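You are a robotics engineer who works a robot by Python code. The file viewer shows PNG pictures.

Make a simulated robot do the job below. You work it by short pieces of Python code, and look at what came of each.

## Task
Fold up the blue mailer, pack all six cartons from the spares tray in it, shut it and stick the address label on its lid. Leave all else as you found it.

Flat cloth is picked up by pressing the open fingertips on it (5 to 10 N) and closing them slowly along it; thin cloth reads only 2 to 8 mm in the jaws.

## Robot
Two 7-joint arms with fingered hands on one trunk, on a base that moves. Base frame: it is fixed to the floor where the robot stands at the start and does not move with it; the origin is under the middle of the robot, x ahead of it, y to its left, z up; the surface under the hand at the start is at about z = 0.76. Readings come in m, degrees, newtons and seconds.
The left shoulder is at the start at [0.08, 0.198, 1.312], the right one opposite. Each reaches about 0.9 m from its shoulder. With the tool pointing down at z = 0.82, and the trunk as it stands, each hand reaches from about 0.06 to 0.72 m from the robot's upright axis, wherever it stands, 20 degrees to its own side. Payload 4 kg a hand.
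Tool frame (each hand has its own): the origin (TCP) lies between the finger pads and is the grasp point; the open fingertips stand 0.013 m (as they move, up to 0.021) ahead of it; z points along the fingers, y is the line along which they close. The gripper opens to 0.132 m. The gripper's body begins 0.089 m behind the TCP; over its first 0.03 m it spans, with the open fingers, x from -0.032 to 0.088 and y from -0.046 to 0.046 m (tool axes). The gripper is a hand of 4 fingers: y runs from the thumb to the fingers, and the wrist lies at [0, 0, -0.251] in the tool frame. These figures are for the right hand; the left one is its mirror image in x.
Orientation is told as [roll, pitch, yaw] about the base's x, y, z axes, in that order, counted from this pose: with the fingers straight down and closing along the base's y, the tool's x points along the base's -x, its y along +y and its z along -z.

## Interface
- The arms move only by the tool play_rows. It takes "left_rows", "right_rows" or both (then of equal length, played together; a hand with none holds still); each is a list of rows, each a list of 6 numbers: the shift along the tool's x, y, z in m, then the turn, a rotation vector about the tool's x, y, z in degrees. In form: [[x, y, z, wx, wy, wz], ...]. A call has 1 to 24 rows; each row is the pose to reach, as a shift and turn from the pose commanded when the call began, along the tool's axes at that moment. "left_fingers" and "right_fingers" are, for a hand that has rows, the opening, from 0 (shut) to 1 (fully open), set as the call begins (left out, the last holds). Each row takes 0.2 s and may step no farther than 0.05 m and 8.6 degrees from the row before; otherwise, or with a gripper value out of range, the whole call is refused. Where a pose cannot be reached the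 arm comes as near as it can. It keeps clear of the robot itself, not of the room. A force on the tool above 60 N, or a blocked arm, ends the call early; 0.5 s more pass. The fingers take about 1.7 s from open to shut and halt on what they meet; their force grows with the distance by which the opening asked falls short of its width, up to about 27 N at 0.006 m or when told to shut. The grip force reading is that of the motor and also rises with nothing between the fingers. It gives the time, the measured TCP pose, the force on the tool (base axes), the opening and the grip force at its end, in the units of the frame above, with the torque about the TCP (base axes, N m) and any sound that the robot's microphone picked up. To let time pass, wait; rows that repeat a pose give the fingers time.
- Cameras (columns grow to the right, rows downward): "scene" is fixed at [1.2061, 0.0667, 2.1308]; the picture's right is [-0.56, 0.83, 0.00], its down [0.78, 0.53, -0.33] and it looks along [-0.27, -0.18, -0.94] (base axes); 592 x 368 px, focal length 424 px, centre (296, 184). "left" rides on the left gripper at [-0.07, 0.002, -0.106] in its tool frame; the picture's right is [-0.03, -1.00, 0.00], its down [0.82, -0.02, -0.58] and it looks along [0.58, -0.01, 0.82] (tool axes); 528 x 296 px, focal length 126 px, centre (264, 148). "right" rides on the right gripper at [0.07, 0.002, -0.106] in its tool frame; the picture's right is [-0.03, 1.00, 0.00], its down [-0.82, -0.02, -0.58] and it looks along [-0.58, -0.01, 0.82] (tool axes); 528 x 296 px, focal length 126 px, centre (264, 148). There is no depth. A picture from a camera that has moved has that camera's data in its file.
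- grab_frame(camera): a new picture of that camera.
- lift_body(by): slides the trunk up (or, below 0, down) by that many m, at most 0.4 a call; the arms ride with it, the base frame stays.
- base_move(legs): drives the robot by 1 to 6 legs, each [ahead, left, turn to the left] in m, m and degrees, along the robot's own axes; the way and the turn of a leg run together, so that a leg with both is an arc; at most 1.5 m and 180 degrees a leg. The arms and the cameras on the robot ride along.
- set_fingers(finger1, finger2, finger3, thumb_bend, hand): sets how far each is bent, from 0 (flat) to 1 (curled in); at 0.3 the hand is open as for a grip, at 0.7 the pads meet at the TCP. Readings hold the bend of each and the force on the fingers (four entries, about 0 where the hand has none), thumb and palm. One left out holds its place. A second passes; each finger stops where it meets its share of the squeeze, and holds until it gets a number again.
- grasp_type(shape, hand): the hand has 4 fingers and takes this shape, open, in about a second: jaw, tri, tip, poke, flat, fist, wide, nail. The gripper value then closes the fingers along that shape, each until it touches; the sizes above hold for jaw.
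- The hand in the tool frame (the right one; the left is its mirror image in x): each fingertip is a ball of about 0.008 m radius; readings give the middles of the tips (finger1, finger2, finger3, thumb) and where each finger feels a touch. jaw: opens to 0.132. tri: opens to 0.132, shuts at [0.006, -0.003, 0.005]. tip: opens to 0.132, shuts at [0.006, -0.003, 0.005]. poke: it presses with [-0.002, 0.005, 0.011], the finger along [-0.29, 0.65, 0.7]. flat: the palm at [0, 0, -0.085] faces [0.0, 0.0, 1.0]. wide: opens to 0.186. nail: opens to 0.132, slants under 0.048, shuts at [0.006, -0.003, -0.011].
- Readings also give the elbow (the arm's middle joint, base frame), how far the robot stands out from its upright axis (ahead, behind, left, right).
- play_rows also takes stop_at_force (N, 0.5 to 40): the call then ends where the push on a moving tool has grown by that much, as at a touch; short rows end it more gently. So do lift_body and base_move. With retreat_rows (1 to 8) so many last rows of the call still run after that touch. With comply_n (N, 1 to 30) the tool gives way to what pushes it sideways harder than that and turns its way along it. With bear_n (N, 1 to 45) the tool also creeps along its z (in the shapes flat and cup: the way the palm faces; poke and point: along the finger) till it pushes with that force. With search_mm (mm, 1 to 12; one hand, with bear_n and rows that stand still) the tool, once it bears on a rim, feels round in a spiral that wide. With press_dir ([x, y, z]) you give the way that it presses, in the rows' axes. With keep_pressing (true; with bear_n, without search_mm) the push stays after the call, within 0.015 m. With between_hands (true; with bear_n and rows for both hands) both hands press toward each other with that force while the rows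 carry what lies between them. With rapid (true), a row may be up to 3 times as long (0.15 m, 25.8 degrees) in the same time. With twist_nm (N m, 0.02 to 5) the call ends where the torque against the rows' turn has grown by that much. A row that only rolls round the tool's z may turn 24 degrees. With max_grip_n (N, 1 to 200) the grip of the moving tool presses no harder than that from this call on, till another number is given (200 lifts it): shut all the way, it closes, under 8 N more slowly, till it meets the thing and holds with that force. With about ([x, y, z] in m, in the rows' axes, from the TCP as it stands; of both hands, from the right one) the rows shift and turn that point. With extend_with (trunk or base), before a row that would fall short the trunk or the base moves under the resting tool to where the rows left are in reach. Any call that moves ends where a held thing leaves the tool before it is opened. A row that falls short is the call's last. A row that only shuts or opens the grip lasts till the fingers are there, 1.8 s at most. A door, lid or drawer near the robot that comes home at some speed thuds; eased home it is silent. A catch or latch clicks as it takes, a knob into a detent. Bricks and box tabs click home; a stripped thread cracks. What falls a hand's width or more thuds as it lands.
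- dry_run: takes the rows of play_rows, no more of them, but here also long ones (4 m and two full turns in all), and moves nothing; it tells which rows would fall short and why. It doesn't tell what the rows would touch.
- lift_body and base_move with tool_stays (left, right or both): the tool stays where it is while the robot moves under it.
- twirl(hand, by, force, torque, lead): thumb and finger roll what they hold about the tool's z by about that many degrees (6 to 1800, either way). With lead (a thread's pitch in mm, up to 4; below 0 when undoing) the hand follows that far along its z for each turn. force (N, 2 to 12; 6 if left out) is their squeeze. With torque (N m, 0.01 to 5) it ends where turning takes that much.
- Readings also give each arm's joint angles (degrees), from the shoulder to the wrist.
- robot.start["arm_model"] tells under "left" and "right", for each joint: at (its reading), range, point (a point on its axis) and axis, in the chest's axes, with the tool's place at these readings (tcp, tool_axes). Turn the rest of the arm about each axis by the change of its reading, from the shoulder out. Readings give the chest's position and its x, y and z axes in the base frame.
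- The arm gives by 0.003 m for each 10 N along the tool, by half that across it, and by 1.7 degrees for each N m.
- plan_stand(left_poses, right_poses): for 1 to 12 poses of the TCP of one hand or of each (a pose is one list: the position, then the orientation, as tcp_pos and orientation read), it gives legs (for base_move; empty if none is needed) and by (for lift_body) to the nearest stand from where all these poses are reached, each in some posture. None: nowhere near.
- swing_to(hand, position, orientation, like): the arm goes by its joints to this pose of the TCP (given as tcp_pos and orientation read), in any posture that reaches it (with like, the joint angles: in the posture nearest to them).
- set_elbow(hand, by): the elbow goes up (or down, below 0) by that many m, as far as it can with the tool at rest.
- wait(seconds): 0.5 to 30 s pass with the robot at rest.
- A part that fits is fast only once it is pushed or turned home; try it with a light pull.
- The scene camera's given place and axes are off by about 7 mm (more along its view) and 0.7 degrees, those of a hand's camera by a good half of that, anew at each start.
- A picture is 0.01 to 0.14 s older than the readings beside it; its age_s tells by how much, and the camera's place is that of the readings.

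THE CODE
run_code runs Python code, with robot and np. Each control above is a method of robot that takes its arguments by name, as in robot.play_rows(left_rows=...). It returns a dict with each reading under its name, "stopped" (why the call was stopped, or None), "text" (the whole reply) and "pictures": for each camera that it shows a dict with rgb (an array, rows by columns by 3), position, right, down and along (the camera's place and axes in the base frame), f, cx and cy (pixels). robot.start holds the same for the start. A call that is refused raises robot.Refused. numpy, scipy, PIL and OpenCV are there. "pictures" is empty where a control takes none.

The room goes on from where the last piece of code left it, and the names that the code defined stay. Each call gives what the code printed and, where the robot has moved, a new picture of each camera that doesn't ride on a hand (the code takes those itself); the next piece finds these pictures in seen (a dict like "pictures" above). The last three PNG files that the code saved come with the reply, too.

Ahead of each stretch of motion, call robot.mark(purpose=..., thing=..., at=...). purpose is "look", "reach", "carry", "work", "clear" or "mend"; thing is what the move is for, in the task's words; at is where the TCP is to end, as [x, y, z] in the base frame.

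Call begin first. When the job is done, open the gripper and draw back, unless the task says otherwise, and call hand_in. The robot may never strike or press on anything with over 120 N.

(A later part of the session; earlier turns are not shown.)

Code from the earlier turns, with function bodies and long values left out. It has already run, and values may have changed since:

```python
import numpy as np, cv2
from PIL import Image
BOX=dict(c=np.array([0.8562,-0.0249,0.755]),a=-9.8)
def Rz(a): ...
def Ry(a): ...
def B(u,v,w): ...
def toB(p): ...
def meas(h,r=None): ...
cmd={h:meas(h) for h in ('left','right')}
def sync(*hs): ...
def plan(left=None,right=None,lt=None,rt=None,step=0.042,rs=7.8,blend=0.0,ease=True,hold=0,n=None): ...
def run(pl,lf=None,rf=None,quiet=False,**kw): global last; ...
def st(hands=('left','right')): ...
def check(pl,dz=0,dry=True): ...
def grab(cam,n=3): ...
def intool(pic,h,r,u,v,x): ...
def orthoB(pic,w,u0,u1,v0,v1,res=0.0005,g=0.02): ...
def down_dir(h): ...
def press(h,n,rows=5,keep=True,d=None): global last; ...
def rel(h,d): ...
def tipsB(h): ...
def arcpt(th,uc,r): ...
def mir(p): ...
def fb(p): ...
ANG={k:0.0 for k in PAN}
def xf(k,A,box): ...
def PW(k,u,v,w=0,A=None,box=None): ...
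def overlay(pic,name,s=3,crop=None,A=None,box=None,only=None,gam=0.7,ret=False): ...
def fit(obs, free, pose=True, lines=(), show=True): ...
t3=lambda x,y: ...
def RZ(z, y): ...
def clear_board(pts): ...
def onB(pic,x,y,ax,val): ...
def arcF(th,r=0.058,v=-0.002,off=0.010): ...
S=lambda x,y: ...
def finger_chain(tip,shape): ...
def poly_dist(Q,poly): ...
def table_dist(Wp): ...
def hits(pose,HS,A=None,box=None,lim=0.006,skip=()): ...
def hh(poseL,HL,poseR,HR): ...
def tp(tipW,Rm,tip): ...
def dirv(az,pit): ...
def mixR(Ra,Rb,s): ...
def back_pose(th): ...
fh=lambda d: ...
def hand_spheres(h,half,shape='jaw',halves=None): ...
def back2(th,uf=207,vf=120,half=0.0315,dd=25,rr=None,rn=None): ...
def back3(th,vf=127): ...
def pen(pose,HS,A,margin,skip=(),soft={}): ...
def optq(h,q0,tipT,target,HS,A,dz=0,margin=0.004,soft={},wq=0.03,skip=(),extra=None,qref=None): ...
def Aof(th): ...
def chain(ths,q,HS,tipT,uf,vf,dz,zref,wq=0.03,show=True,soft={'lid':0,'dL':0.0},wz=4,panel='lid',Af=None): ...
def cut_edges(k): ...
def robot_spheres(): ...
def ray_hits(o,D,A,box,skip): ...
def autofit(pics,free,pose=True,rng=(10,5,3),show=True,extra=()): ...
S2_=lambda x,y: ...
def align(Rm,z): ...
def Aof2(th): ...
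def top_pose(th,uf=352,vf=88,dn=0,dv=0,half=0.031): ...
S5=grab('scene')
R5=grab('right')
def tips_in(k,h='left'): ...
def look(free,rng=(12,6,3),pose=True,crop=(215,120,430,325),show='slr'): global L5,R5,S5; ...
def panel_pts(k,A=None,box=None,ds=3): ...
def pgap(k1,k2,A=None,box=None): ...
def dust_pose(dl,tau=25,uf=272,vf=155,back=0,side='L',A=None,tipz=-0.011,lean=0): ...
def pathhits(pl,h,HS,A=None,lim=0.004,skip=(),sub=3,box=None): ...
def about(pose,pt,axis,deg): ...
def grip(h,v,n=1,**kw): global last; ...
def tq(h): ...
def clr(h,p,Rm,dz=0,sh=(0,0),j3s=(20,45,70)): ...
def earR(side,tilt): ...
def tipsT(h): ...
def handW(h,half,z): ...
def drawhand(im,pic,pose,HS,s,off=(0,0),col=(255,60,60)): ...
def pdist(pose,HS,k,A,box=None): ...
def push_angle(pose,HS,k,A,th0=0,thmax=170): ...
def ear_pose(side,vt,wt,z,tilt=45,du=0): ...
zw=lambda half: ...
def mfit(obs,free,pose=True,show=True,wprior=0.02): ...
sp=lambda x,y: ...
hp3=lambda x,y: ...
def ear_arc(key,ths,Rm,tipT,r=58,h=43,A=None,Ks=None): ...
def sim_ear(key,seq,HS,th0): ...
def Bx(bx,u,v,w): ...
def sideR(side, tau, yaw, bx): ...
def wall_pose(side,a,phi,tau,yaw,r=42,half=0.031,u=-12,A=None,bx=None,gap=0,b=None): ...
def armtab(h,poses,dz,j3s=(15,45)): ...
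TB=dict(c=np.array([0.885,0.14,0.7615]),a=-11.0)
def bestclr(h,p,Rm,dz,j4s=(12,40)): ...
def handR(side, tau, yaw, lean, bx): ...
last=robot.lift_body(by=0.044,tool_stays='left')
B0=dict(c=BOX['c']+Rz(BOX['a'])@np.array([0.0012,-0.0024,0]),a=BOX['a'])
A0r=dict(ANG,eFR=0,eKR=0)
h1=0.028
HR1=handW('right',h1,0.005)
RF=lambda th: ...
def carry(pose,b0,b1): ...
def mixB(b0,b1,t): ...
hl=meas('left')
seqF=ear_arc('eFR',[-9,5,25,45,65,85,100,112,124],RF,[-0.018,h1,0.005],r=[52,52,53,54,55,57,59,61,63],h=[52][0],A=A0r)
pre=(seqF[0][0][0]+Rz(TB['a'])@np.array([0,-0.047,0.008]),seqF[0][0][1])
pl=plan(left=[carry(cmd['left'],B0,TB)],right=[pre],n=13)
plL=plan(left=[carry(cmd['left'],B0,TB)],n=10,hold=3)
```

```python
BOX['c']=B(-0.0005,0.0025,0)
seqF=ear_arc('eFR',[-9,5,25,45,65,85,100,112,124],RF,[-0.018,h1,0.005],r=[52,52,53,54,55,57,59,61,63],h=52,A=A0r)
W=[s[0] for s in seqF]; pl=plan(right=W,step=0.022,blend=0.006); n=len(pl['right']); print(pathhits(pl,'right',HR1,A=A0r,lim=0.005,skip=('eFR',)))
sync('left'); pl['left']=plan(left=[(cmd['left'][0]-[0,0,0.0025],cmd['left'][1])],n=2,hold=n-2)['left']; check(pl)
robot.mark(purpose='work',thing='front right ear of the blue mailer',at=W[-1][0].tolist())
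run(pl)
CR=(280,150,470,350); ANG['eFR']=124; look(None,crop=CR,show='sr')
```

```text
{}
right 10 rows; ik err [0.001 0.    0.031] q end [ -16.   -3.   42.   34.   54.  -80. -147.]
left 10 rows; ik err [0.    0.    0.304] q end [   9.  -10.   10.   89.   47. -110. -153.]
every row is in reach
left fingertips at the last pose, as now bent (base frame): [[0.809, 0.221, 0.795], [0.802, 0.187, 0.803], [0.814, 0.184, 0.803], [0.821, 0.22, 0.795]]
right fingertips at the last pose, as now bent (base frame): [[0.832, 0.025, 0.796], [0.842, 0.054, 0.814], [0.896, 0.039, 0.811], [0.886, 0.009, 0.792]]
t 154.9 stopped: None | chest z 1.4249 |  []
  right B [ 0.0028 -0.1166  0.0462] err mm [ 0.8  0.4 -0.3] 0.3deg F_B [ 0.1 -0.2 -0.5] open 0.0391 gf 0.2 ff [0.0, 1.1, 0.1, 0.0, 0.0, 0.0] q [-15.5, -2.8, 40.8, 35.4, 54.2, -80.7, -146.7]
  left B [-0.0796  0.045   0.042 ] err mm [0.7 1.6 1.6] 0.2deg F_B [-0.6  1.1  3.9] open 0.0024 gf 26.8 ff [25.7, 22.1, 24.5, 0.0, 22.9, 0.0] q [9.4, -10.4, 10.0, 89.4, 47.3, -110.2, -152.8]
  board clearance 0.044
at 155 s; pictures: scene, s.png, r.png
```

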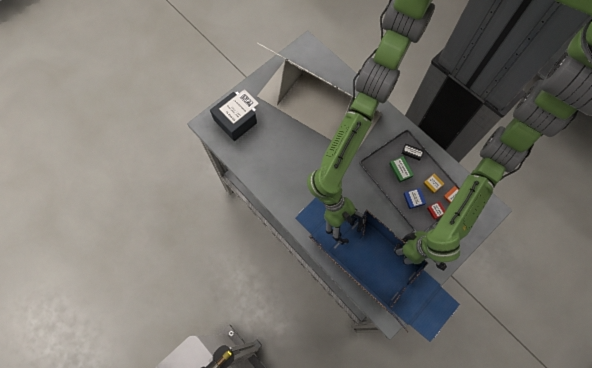

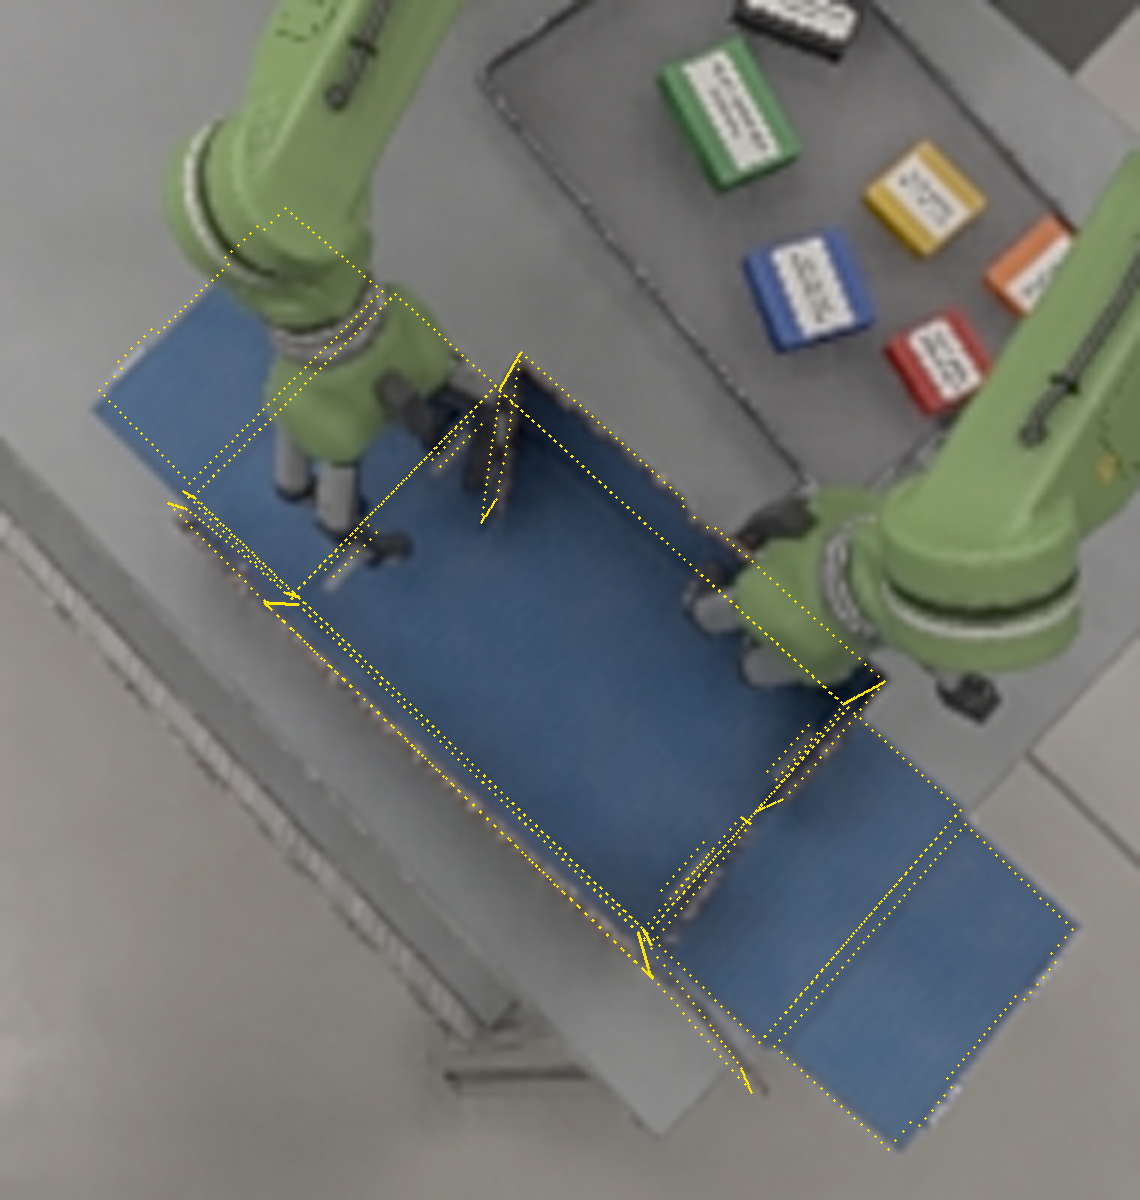

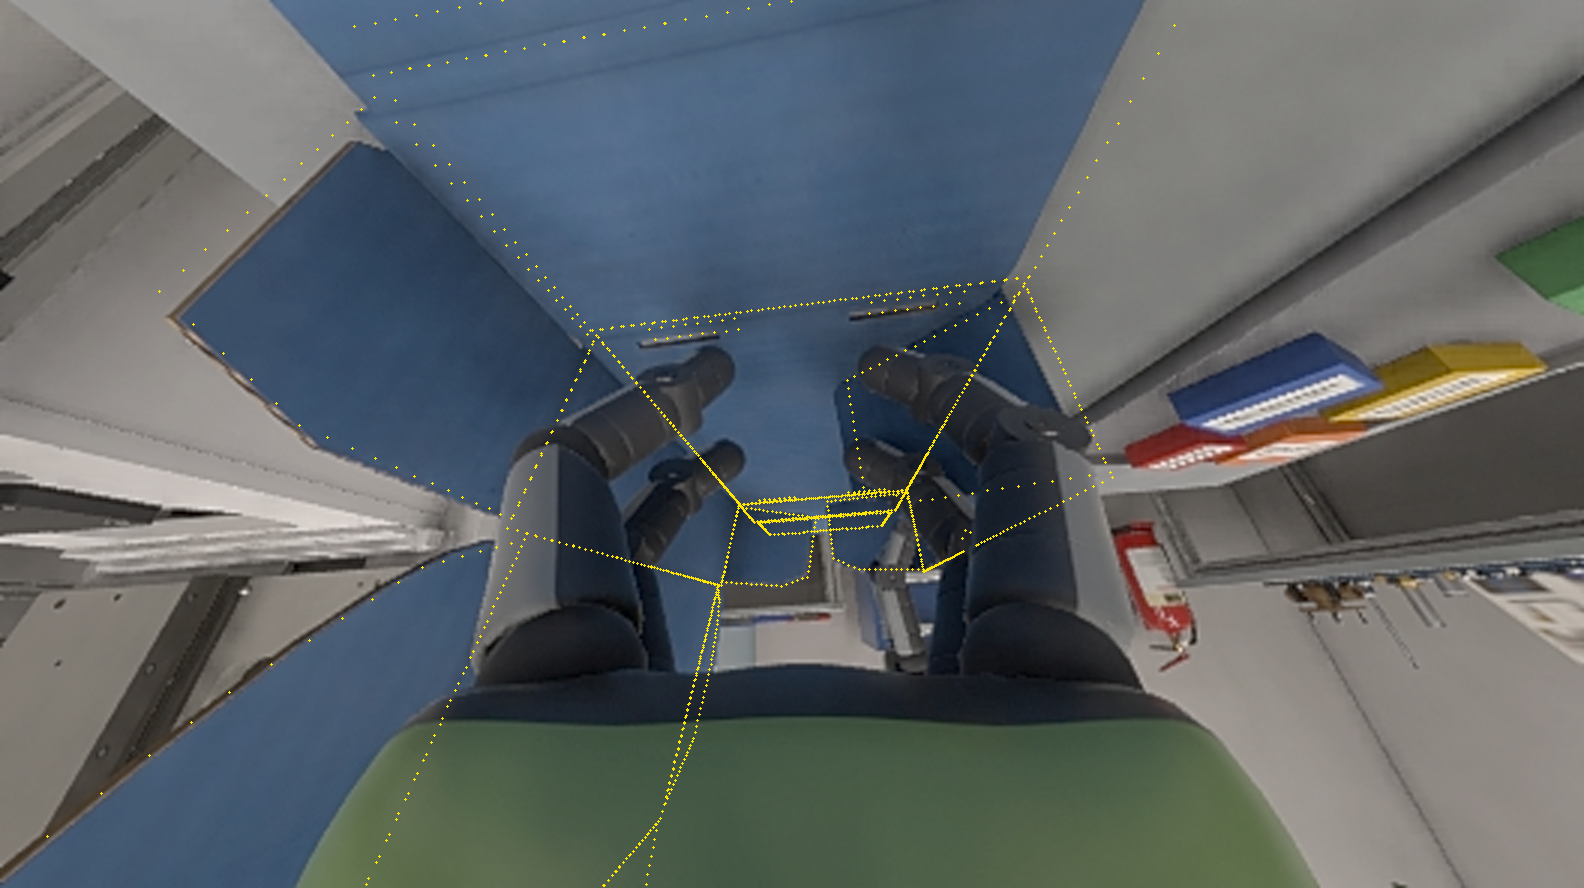

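```python
sp=lambda x,y:np.array([280+x/6,150+y/6])
obs=[(S5,sp(92,409),'CR',75.5,-281),(S5,sp(899,1151),'CL',75.5,281),(S5,sp(1078,925),'CL',-75.5,281),(R5,hp3(355,115),'AR',82,-202),(R5,hp3(640,345),'base',60,-120),(R5,hp3(718,337),'base',26,-120),(R5,hp3(850,318),'base',-26,-120),(R5,hp3(938,304),'base',-60,-120),(R5,hp3(178,318),'eKR',139,-200),(R5,hp3(357,145),'eKR',85.5,-200)]
mfit(obs,['K'])
h2=0.035; HR2=handW('right',h2,0.005); A1r=dict(ANG,eFR=76,eKR=0); K0=ANG['K']
RK=lambda th:handR('R',np.interp(th,[0,68],[28,32]),84,np.interp(th,[0,68],[-8,0]),BOX)
seqK=ear_arc('eKR',[-14,0,12,26,42,56,68],RK,[-0.018,-h2,0.005],r=[40,40,42,46,51,56,59],h=53,A=A1r,Ks=[K0,K0,K0+4,K0+8,87,87,87]); sim_ear('eKR',seqK,HR2,0)
for i in (0,6): print(bestclr('right',*seqK[i][0],0))
A2r=dict(A1r,K=86); thF,thK=76,68; Rp=RK(68)
for vt in (0.14,0.12,0.1,0.09,0.081,0.076):
    ps=tp(B(0.0015,-vt,0.052),Rp,[-0.018,0,0.005])
    thF,cF=push_angle(ps,HR2,'eFR',A2r,thF); thK,cK=push_angle(ps,HR2,'eKR',A2r,thK)
    print(vt,(toB(ps[0])*1000).round(0),thF,cF and (str(cF[0]),cF[1].tolist()),thK,cK and (str(cK[0]),cK[1].tolist()),fh(hits(ps,HR2,dict(A2r,eFR=thF,eKR=thK),lim=0.008,skip=('eFR','eKR'))),hh(meas('left'),handW('left',0.007,0.003),ps,HR2))
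```

```text
box [0.8886 0.1471 0.7615] -9.42 {'K': 81.2} [1.1 0.5 0.4 0.5 0.4 1.1 0.8 0.3 1.3 1.7]
-14 -> 0 None [  73. -174.   42.] {}
0 -> 1 ('f3.tip', [134.0, -163.0, -11.0]) [  64. -178.   43.] {}
12 -> 13 ('f3.tip', [135.0, -165.0, -11.0]) [  51. -181.   46.] {}
26 -> 27 ('f3.tip', [135.0, -169.0, -11.0]) [  35. -184.   47.] {}
42 -> 43 ('f3.tip', [134.0, -174.0, -11.0]) [  22. -183.   49.] {}
56 -> 57 ('f3.tip', [134.0, -179.0, -10.0]) [   7. -178.   51.] {}
68 -> 69 ('f3.tip', [134.0, -182.0, -10.0]) [  -3. -170.   52.] {'eFR/f2.tip': 2.7}
[(105, [-8, 12, 40, 12, 51, -68, -167]), (61, [-8, 15, 18, 40, 52, -78, -159])]
[(72, [-7, -5, 58, 12, 57, -79, -161]), (38, [-7, -3, 38, 40, 59, -89, -152])]
0.14 [  -0. -158.   47.] 87 ('f2.tip', [-135.0, -173.0, -10.0]) 80 ('f3.tip', [128.0, -175.0, -10.0]) {} (np.float64(150.0), np.str_('f3.m'), np.str_('f2.tip'))
0.12 [  -0. -138.   47.] 111 ('f2.tip', [-135.0, -171.0, -11.0]) 103 ('f3.tip', [128.0, -170.0, -10.0]) {} (np.float64(130.3), np.str_('f3.m'), np.str_('f2.tip'))
0.1 [  -0. -118.   47.] 130 ('f2.tip', [-135.0, -177.0, -10.0]) 125 ('f3.tip', [128.0, -174.0, -11.0]) {} (np.float64(110.7), np.str_('f3.m'), np.str_('f2.tip'))
0.09 [  -0. -108.   47.] 138 ('f2.m', [-153.0, -169.0, -11.0]) 133 ('f3.tip', [128.0, -179.0, -10.0]) {} (np.float64(101.0), np.str_('f3.m'), np.str_('f2.tip'))
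0.081 [ -0. -99.  47.] 145 ('f2.m', [-153.0, -175.0, -12.0]) 139 ('f3.tip', [128.0, -184.0, -10.0]) {} (np.float64(92.3), np.str_('f3.m'), np.str_('f2.tip'))
0.076 [ -0. -94.  47.] 148 ('f2.m', [-153.0, -178.0, -12.0]) 143 ('f3.m', [146.0, -173.0, -12.0]) {} (np.float64(87.4), np.str_('f3.m'), np.str_('f2.tip'))
at 155 s; pictures: none, as the robot has not moved
```

```python
RK=lambda th:handR('R',np.interp(th,[0,68],[28,35]),np.interp(th,[0,68],[84,87]),np.interp(th,[0,68],[-8,0]),BOX)
seqK=ear_arc('eKR',[-17,0,12,26,42,56,68],RK,[-0.018,-h2,0.005],r=[40,40,42,46,51,56,59],h=53,A=A1r,Ks=[K0,K0,K0+3,K0+6,87,87,87])
back=[s[0] for s in ear_arc('eFR',[112,98,84,70],RF,[-0.018,h1,0.005],r=[61,59,57,56],h=52,A=A0r)]
s0=seqK[0][0]; W=back+[(B(0.012,-0.236,0.05),RK(20)),(B(0.074,-0.238,0.046),s0[1]),s0]
pl=plan(right=W,step=0.034,blend=0.012); check(pl); print(pathhits(pl,'right',HR1,A=A1r,lim=0.006,skip=('eFR',)),pathhits(pl,'right',HR2,A=A1r,lim=0.006,skip=('eFR',)))
print([tuple((toB(p)*1000).round(0)) for p,_ in pl['right']])
```

```text
right 9 rows; ik err [0.003 0.001 0.038] q end [  -8.   13.   28.   29.   51.  -74. -162.]
every row is in reach
right fingertips at the last pose, as now bent (base frame): [[0.906, -0.043, 0.788], [0.915, -0.012, 0.805], [0.966, -0.026, 0.81], [0.96, -0.057, 0.792]]
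{'eKR/f3.tip': (0.8, 6), 'eKR/f3.d': (5.2, 7), 'eKR/f4.tip': (5.0, 7)} {}
[(np.float64(4.0), np.float64(-136.0), np.float64(46.0)), (np.float64(-4.0), np.float64(-165.0), np.float64(44.0)), (np.float64(-1.0), np.float64(-195.0), np.float64(46.0)), (np.float64(8.0), np.float64(-224.0), np.float64(49.0)), (np.float64(33.0), np.float64(-237.0), np.float64(49.0)), (np.float64(64.0), np.float64(-238.0), np.float64(47.0)), (np.float64(74.0), np.float64(-213.0), np.float64(44.0)), (np.float64(75.0), np.float64(-186.0), np.float64(43.0)), (np.float64(75.0), np.float64(-173.0), np.float64(42.0))]
at 155 s; pictures: scene
```

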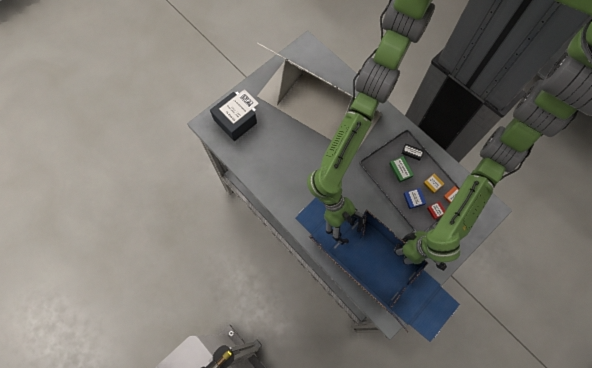

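```python
robot.mark(purpose='reach',thing='back right ear of the blue mailer',at=s0[0].tolist())
run(pl,rf=(2*h2-0.016)/0.132); ANG['eFR']=76
look(None,crop=CR,show='sr')
```

```text
t 157.3 stopped: None | chest z 1.4249 |  []
  right B [ 0.0763 -0.1749  0.042 ] err mm [ 1.2 -1.8  0.3] 0.2deg F_B [-0.1 -0.2  0.6] open 0.0537 gf 0.1 ff [0.1, 0.0, 0.0, 0.1, 0.1, 0.1] q [-8.2, 12.6, 28.4, 29.8, 51.1, -74.4, -161.2]
  board clearance 0.077
at 157 s; pictures: scene, s.png, r.png
```

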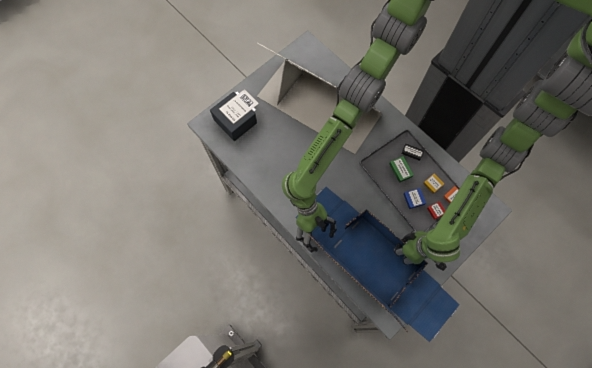

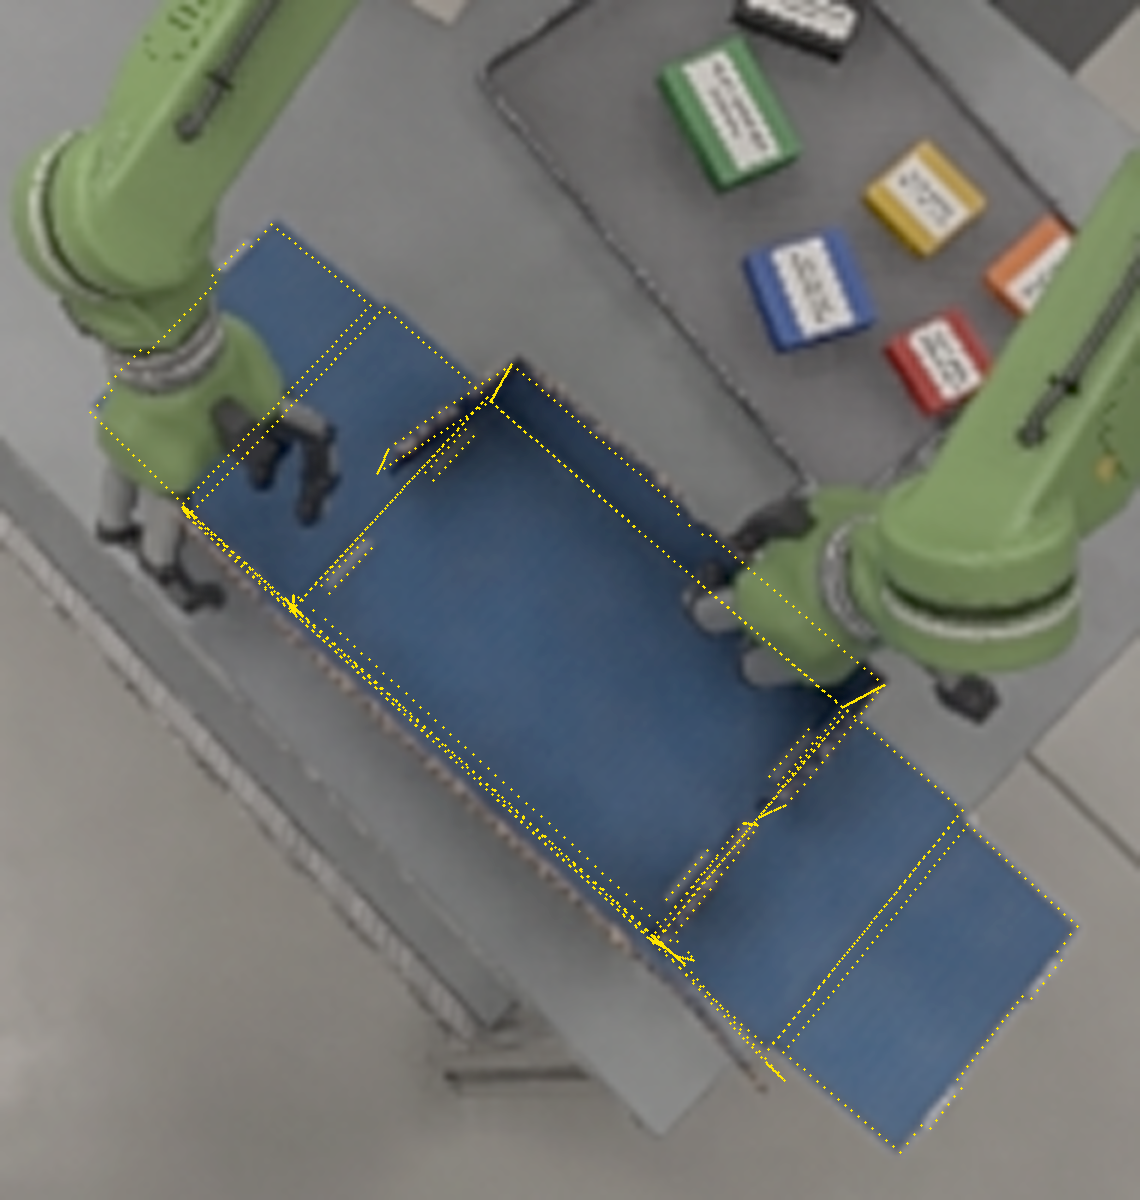

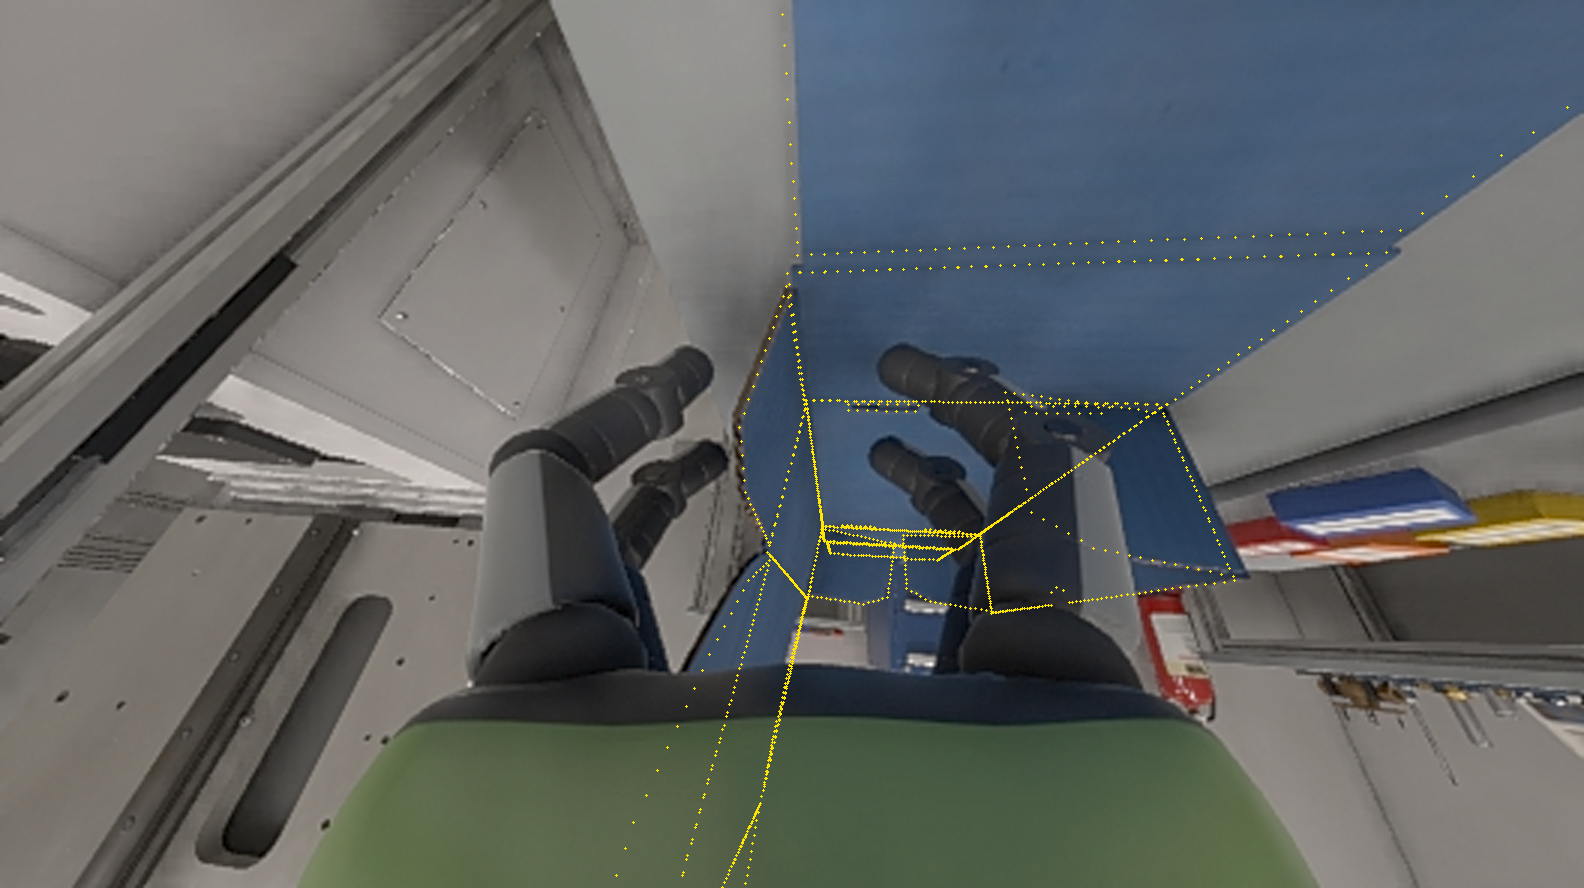

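```python
Rp=RK(68); W=[s[0] for s in seqK[1:]]+[tp(B(0.0015,-vt,0.058),Rp,[-0.018,0,0.005]) for vt in (0.135,0.083)]
for ps in W[-2:]:
    print([push_angle(ps,HR2,k,A2r,70) for k in ('eFR','eKR')])
pl=plan(right=W,step=0.018,blend=0.006); check(pl)
robot.mark(purpose='work',thing='right ears of the blue mailer',at=W[-1][0].tolist())
run(pl); st(('left',)); ANG.update(eFR=140,eKR=140,K=85)
look(None,crop=CR,show='sr')
```

```text
[(91, (np.str_('f2.tip'), array([-140., -172.,  -10.]))), (88, (np.str_('f3.tip'), array([ 135., -173.,  -11.])))]
[(118, (np.str_('f1.tip'), array([-119., -170.,  -10.]))), (139, (np.str_('f3.tip'), array([ 135., -184.,  -11.])))]
right 10 rows; ik err [0.001 0.    0.041] q end [ -15.    2.   36.   34.   60.  -80. -154.]
every row is in reach
right fingertips at the last pose, as now bent (base frame): [[0.837, 0.043, 0.8], [0.843, 0.072, 0.82], [0.911, 0.057, 0.818], [0.905, 0.028, 0.797]]
t 159.7 stopped: None | chest z 1.4281 |  []
  right B [ 0.001  -0.1017  0.0532] err mm [ 0.4 -1.1  1.4] 0.2deg F_B [ 0.4 -1.4  1.7] open 0.0533 gf 0.0 ff [0.0, 1.2, 1.1, 0.0, 0.0, 0.0] q [-15.3, 1.6, 36.4, 33.8, 59.6, -79.7, -154.5]
  board clearance 0.051
t 159.7 stopped: None | chest z 1.4281 |  []
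  left B [-0.0831  0.0441  0.042 ] err mm [0.9 1.5 1.6] 0.1deg F_B [-1.6  1.   3.9] open 0.003 gf 27.1 ff [26.1, 21.8, 24.0, 0.0, 23.8, 0.1] q [9.5, -10.1, 9.7, 88.8, 47.0, -109.5, -153.4]
at 160 s; pictures: scene, s.png, r.png
```

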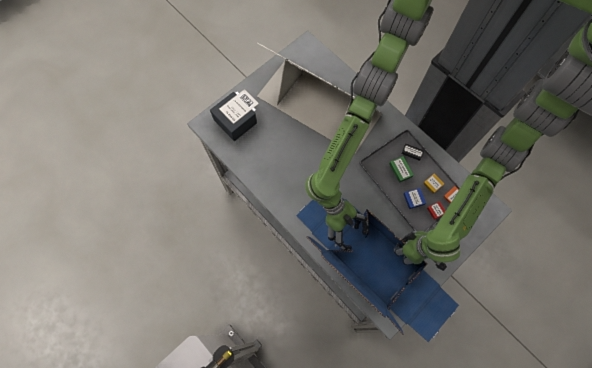

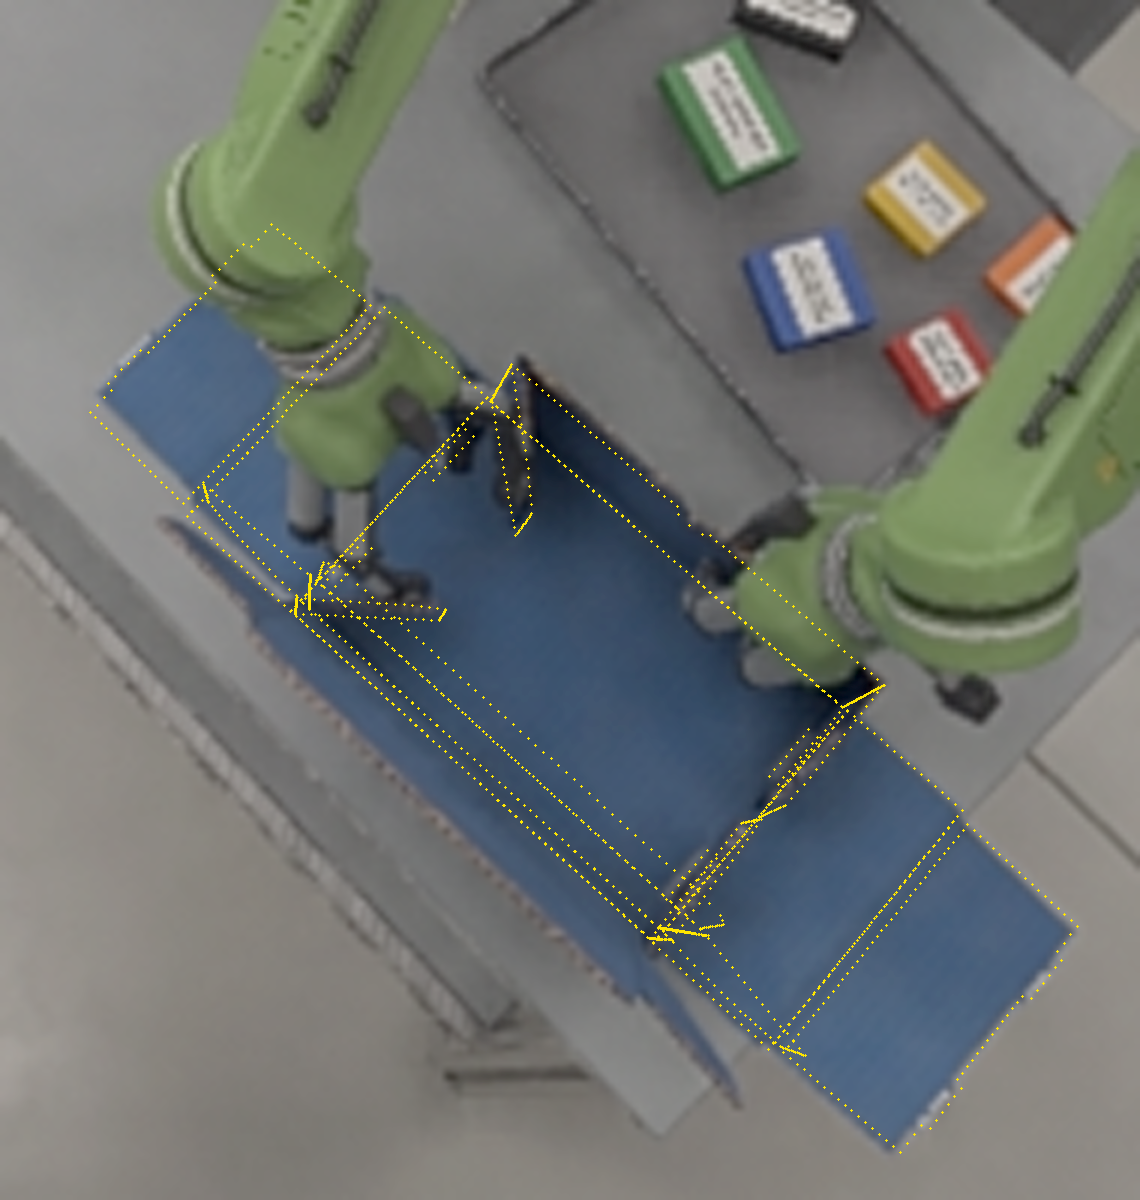

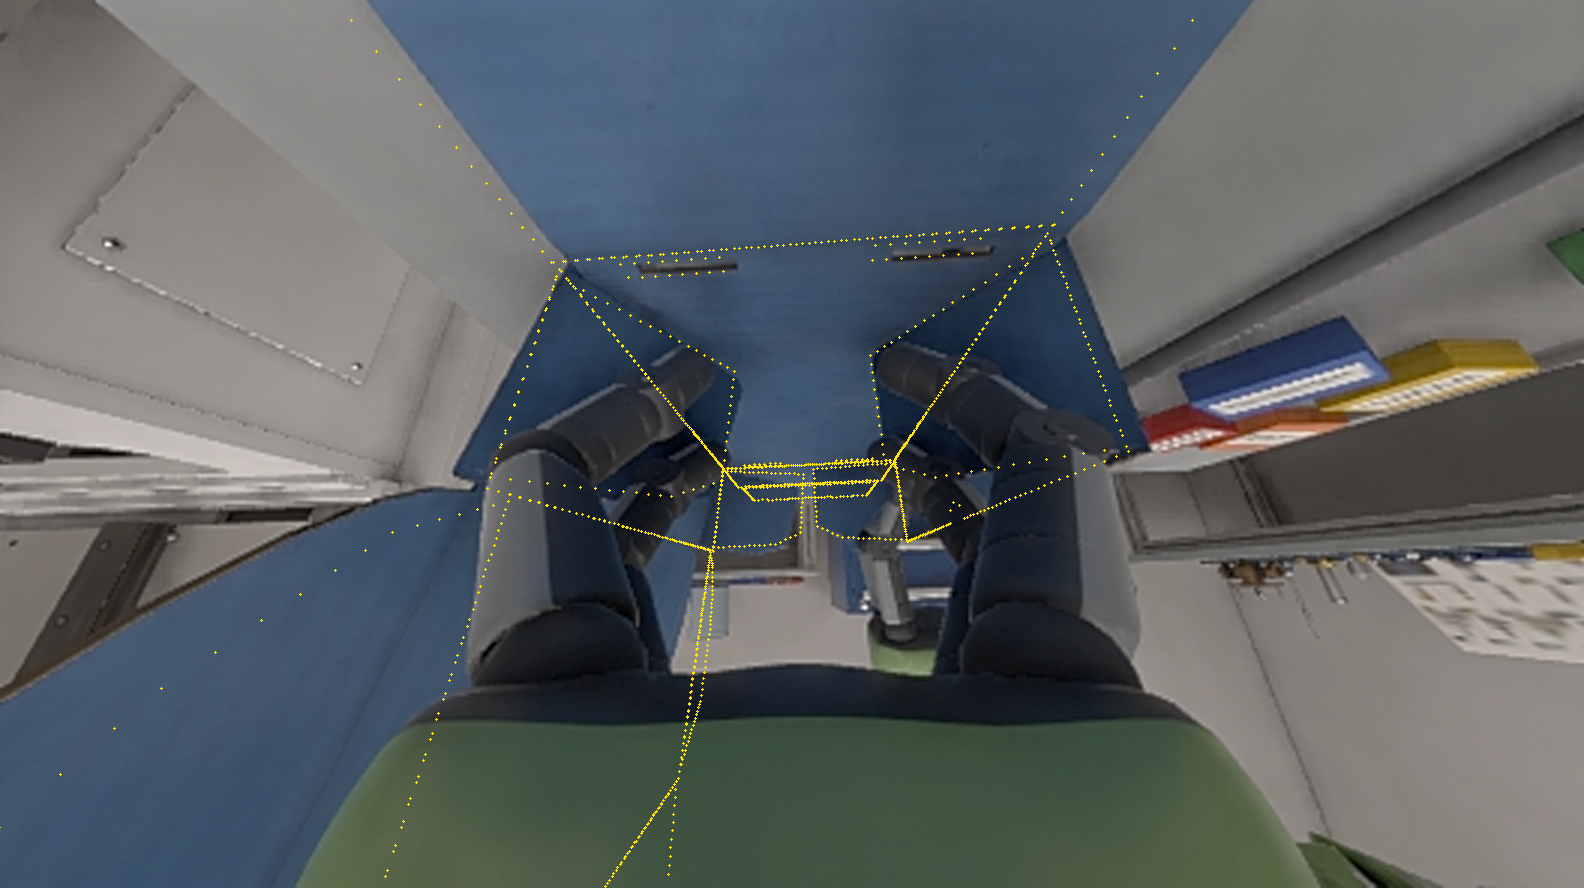

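```python
W=[tp(B(0.0015,-0.137,0.058),Rp,[-0.018,0,0.005]),tp(B(0.012,-0.146,0.092),Rp,[-0.018,0,0.005])]
pl=plan(right=W,step=0.02,blend=0.008); check(pl,dry=False)
robot.mark(purpose='clear',thing='right ears of the blue mailer',at=W[-1][0].tolist())
run(pl); ANG.update(eFR=88,eKR=88,K=74,lid=-3); BOX.update(c=np.array([0.8855,0.1465,0.7615]),a=-10.5)
look(None,crop=CR,show='sr')
```

```text
right 6 rows; ik err [0.001 0.    0.047] q end [  -6.   -3.   43.   36.   63.  -92. -154.]
t 161.3 stopped: None | chest z 1.428 |  []
  right B [ 0.0123 -0.1643  0.0855] err mm [ 1.2 -0.7 -0.3] 0.5deg F_B [-0.2  0.4  0.2] open 0.0545 gf 0.0 ff [0.0, 0.0, 0.0, 0.0, 0.0, 0.1] q [-6.6, -3.6, 43.6, 37.7, 62.9, -91.9, -153.4]
  board clearance 0.057
at 161 s; pictures: scene, s.png, r.png
```

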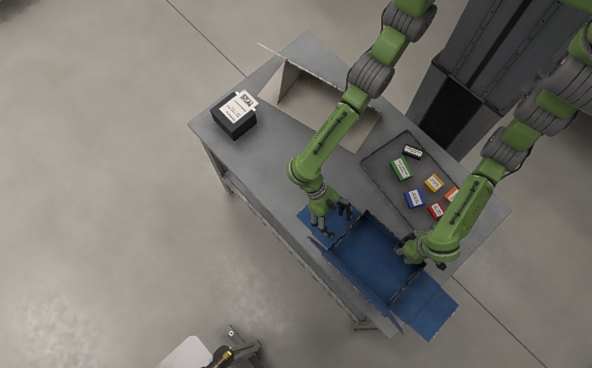

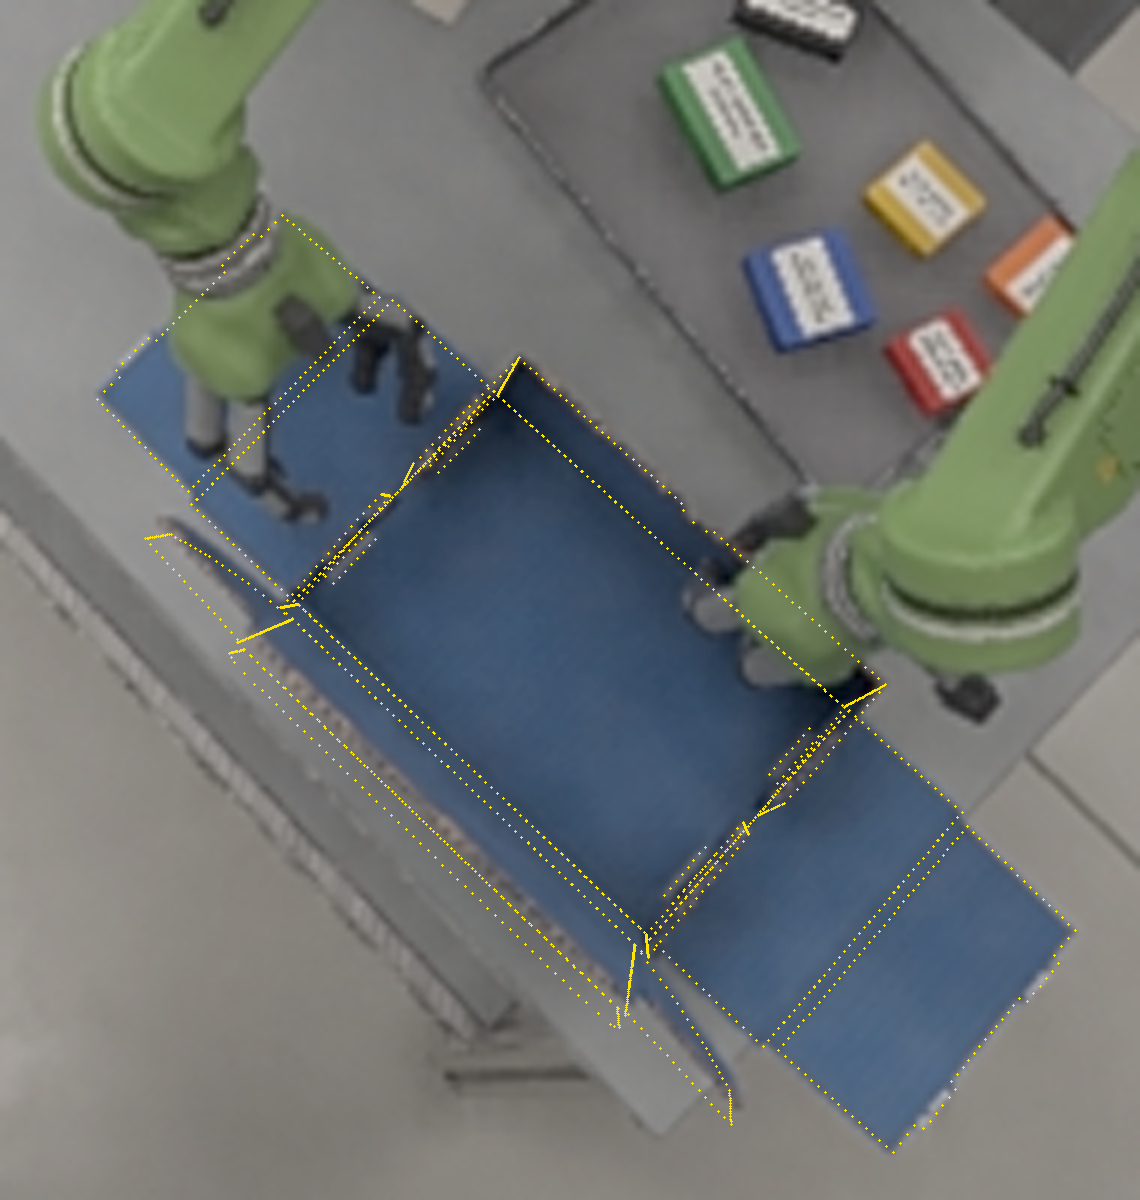

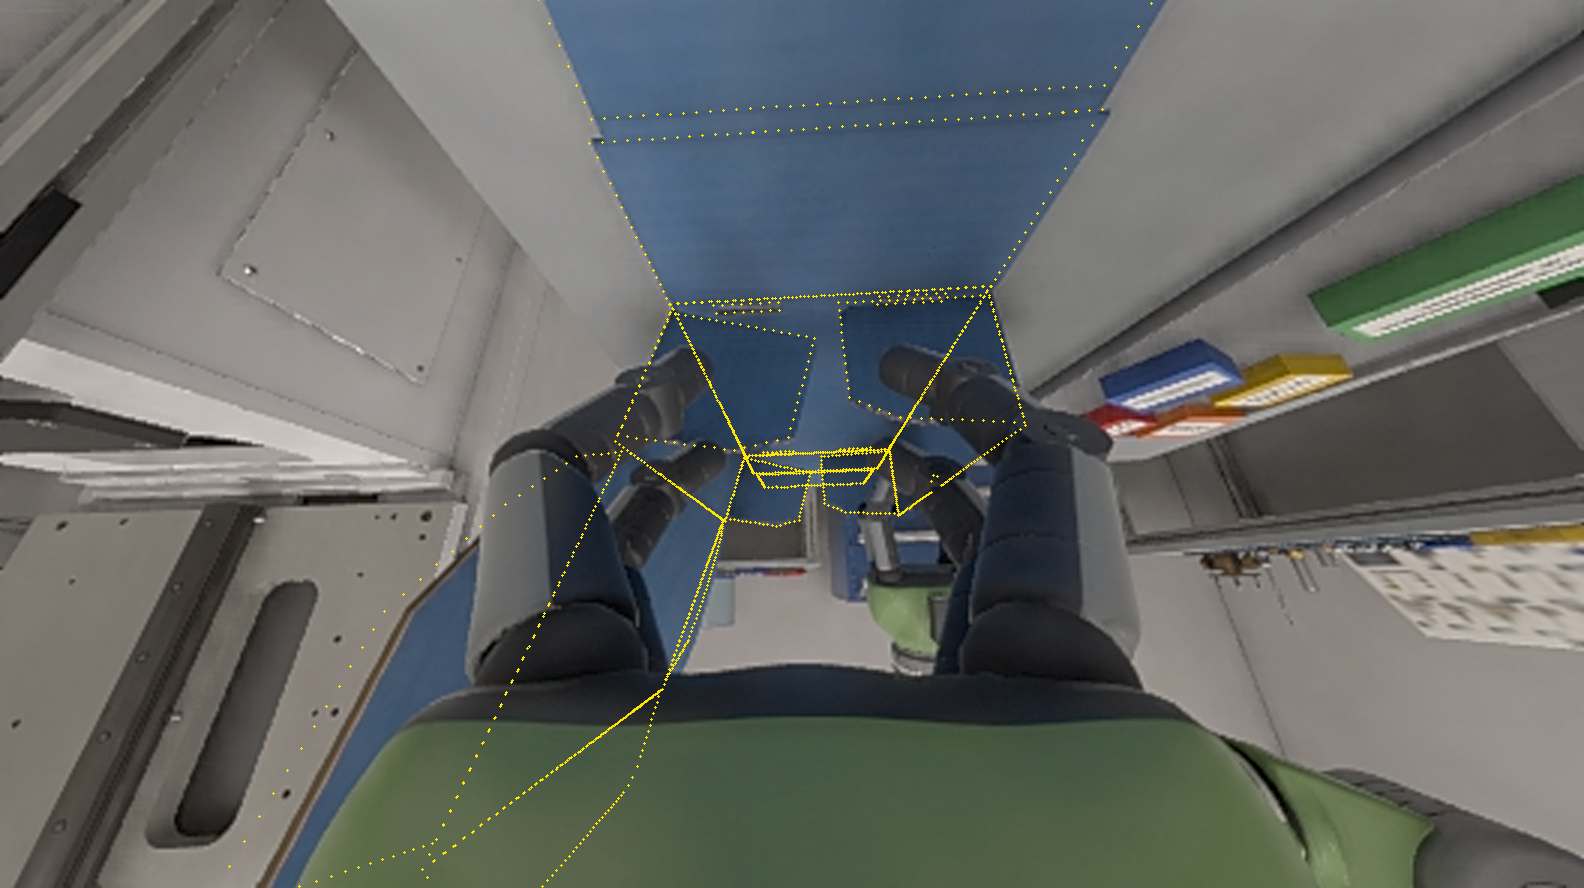

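```python
obs=[(S5,sp(97,398),'CR',75.5,-281),(S5,sp(894,1151),'CL',75.5,281),(S5,sp(1075,929),'CL',-75.5,281),(R5,hp3(591,140),'AR',82,-202),(R5,hp3(1110,113),'AR',-82,-202),(R5,hp3(670,306),'AR',82,-126),(R5,hp3(992,288),'AR',-82,-126),
(R5,hp3(812,340),'eKR',85.5,-200),(R5,hp3(789,438),'eKR',139,-200),(R5,hp3(840,308),'eFR',-85.5,-200),(R5,hp3(849,398),'eFR',-139,-200),(S5,sp(160,522),'dR',288,-181),(S5,sp(742,1105),'dL',288,181),(S5,sp(521,357),'F',-156.5,-123)]
mfit(obs,['K','eKR','eFR','F','lid'])
im=overlay(S5,None,12,(315,200,375,260),ret=True,only=[]); im2=overlay(S5,None,12,(315,200,375,260),ret=True,only=['eKR','eFR']); Image.fromarray(np.hstack([im,im2])).save('s.png')
for K in (ANG['K'],82,89): print(K,[(toB(PW('eKR',151,-173,-1.25,dict(ANG,K=K)))*1000).round(1)],toB(PW('eKR',85.5,-200,-1.25,dict(ANG,K=K))))
```

```text
box [0.885  0.1463 0.7615] -10.61 {'K': 73.6, 'eKR': 88.6, 'eFR': 90.6, 'F': 89.6, 'lid': 2.0} [0.3 0.4 0.3 0.4 1.5 0.9 0.7 1.4 0.3 0.5 0.7 0.2 1.1 0.4]
73.56836656858923 [array([  53.2, -125.5,   80.8])] [ 0.0088 -0.1262  0.0256]
82 [array([  41.7, -125.5,   75.8])] [ 0.0059 -0.1262  0.0147]
89 [array([  32.8, -125.5,   70.4])] [ 0.0046 -0.1262  0.0053]
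at 161 s; pictures: s.png
```

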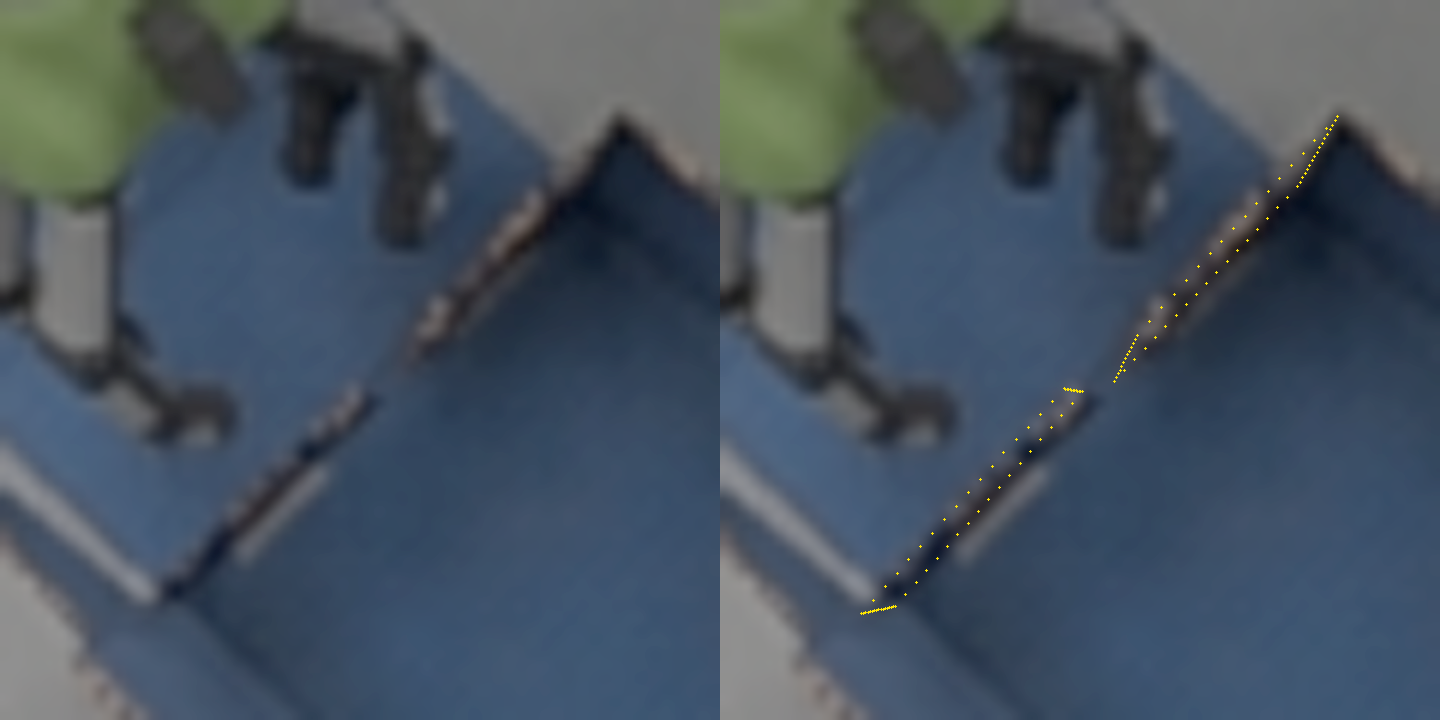

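```python
Rn=handR('R',35,87,-7,BOX); tT=[-0.018,-h2,0.005]
def ntop(K,dn=0): return tp(PW('eKR',151+8+dn,-172,-1.25,dict(ANG,K=K)),Rn,tT)
W=[ntop(ANG['K'],7),ntop(ANG['K'],2.5)]
print(toB(cmd['right'][0]),toB(W[0][0])); W=[((cmd['right'][0]+W[0][0])/2+[0,0,0.005],mixR(cmd['right'][1],Rn,0.5))]+W
pl=plan(right=W,step=0.015,blend=0.004); print(pathhits(pl,'right',HR2,lim=0.006),fh(hits(ntop(90),HR2,dict(ANG,K=90),lim=0.01)))
robot.mark(purpose='mend',thing='back wall of the blue mailer',at=ntop(90)[0].tolist())
run(pl); print((toB(meas('right')[0]+tipsT('right')@meas('right')[1].T)*1000).round(1),(toB(PW('eKR',151,-172,-1.25))*1000).round(1))
S5=grab('scene'); im=overlay(S5,None,12,(315,200,375,260),ret=True,only=[]); im2=overlay(S5,None,12,(315,200,375,260),ret=True,only=['eKR','eFR']); Image.fromarray(np.hstack([im,im2])).save('s.png')
```

```text
[ 0.0178 -0.162   0.0858] [ 0.0235 -0.1416  0.0854]
{'eKR/f3.tip': (1.1, 1)} {'eFR/f2.m': 8.0, 'eFR/f2.d': -0.6, 'eFR/f2.tip': -7.9, 'eKR/f3.d': 7.5, 'eKR/f3.tip': -1.4}
t 162.3 stopped: None | chest z 1.4281 |  []
  right B [ 0.0208 -0.1414  0.0816] err mm [-1.4  0.1  0.5] 0.2deg F_B [-0.6 -0.2  0. ] open 0.054 gf 0.1 ff [0.0, 0.0, 0.0, 0.0, 0.1, 0.0] q [-9.8, -7.8, 43.0, 43.0, 59.6, -82.4, -157.1]
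  board clearance 0.038
[[ -12.1 -151.1   64.4]
 [ -14.1 -122.1   85.3]
 [  55.8 -125.2   91.5]
 [  56.5 -155.6   69.2]] [  54.2 -125.5   80.5]
at 162 s; pictures: scene, s.png
```

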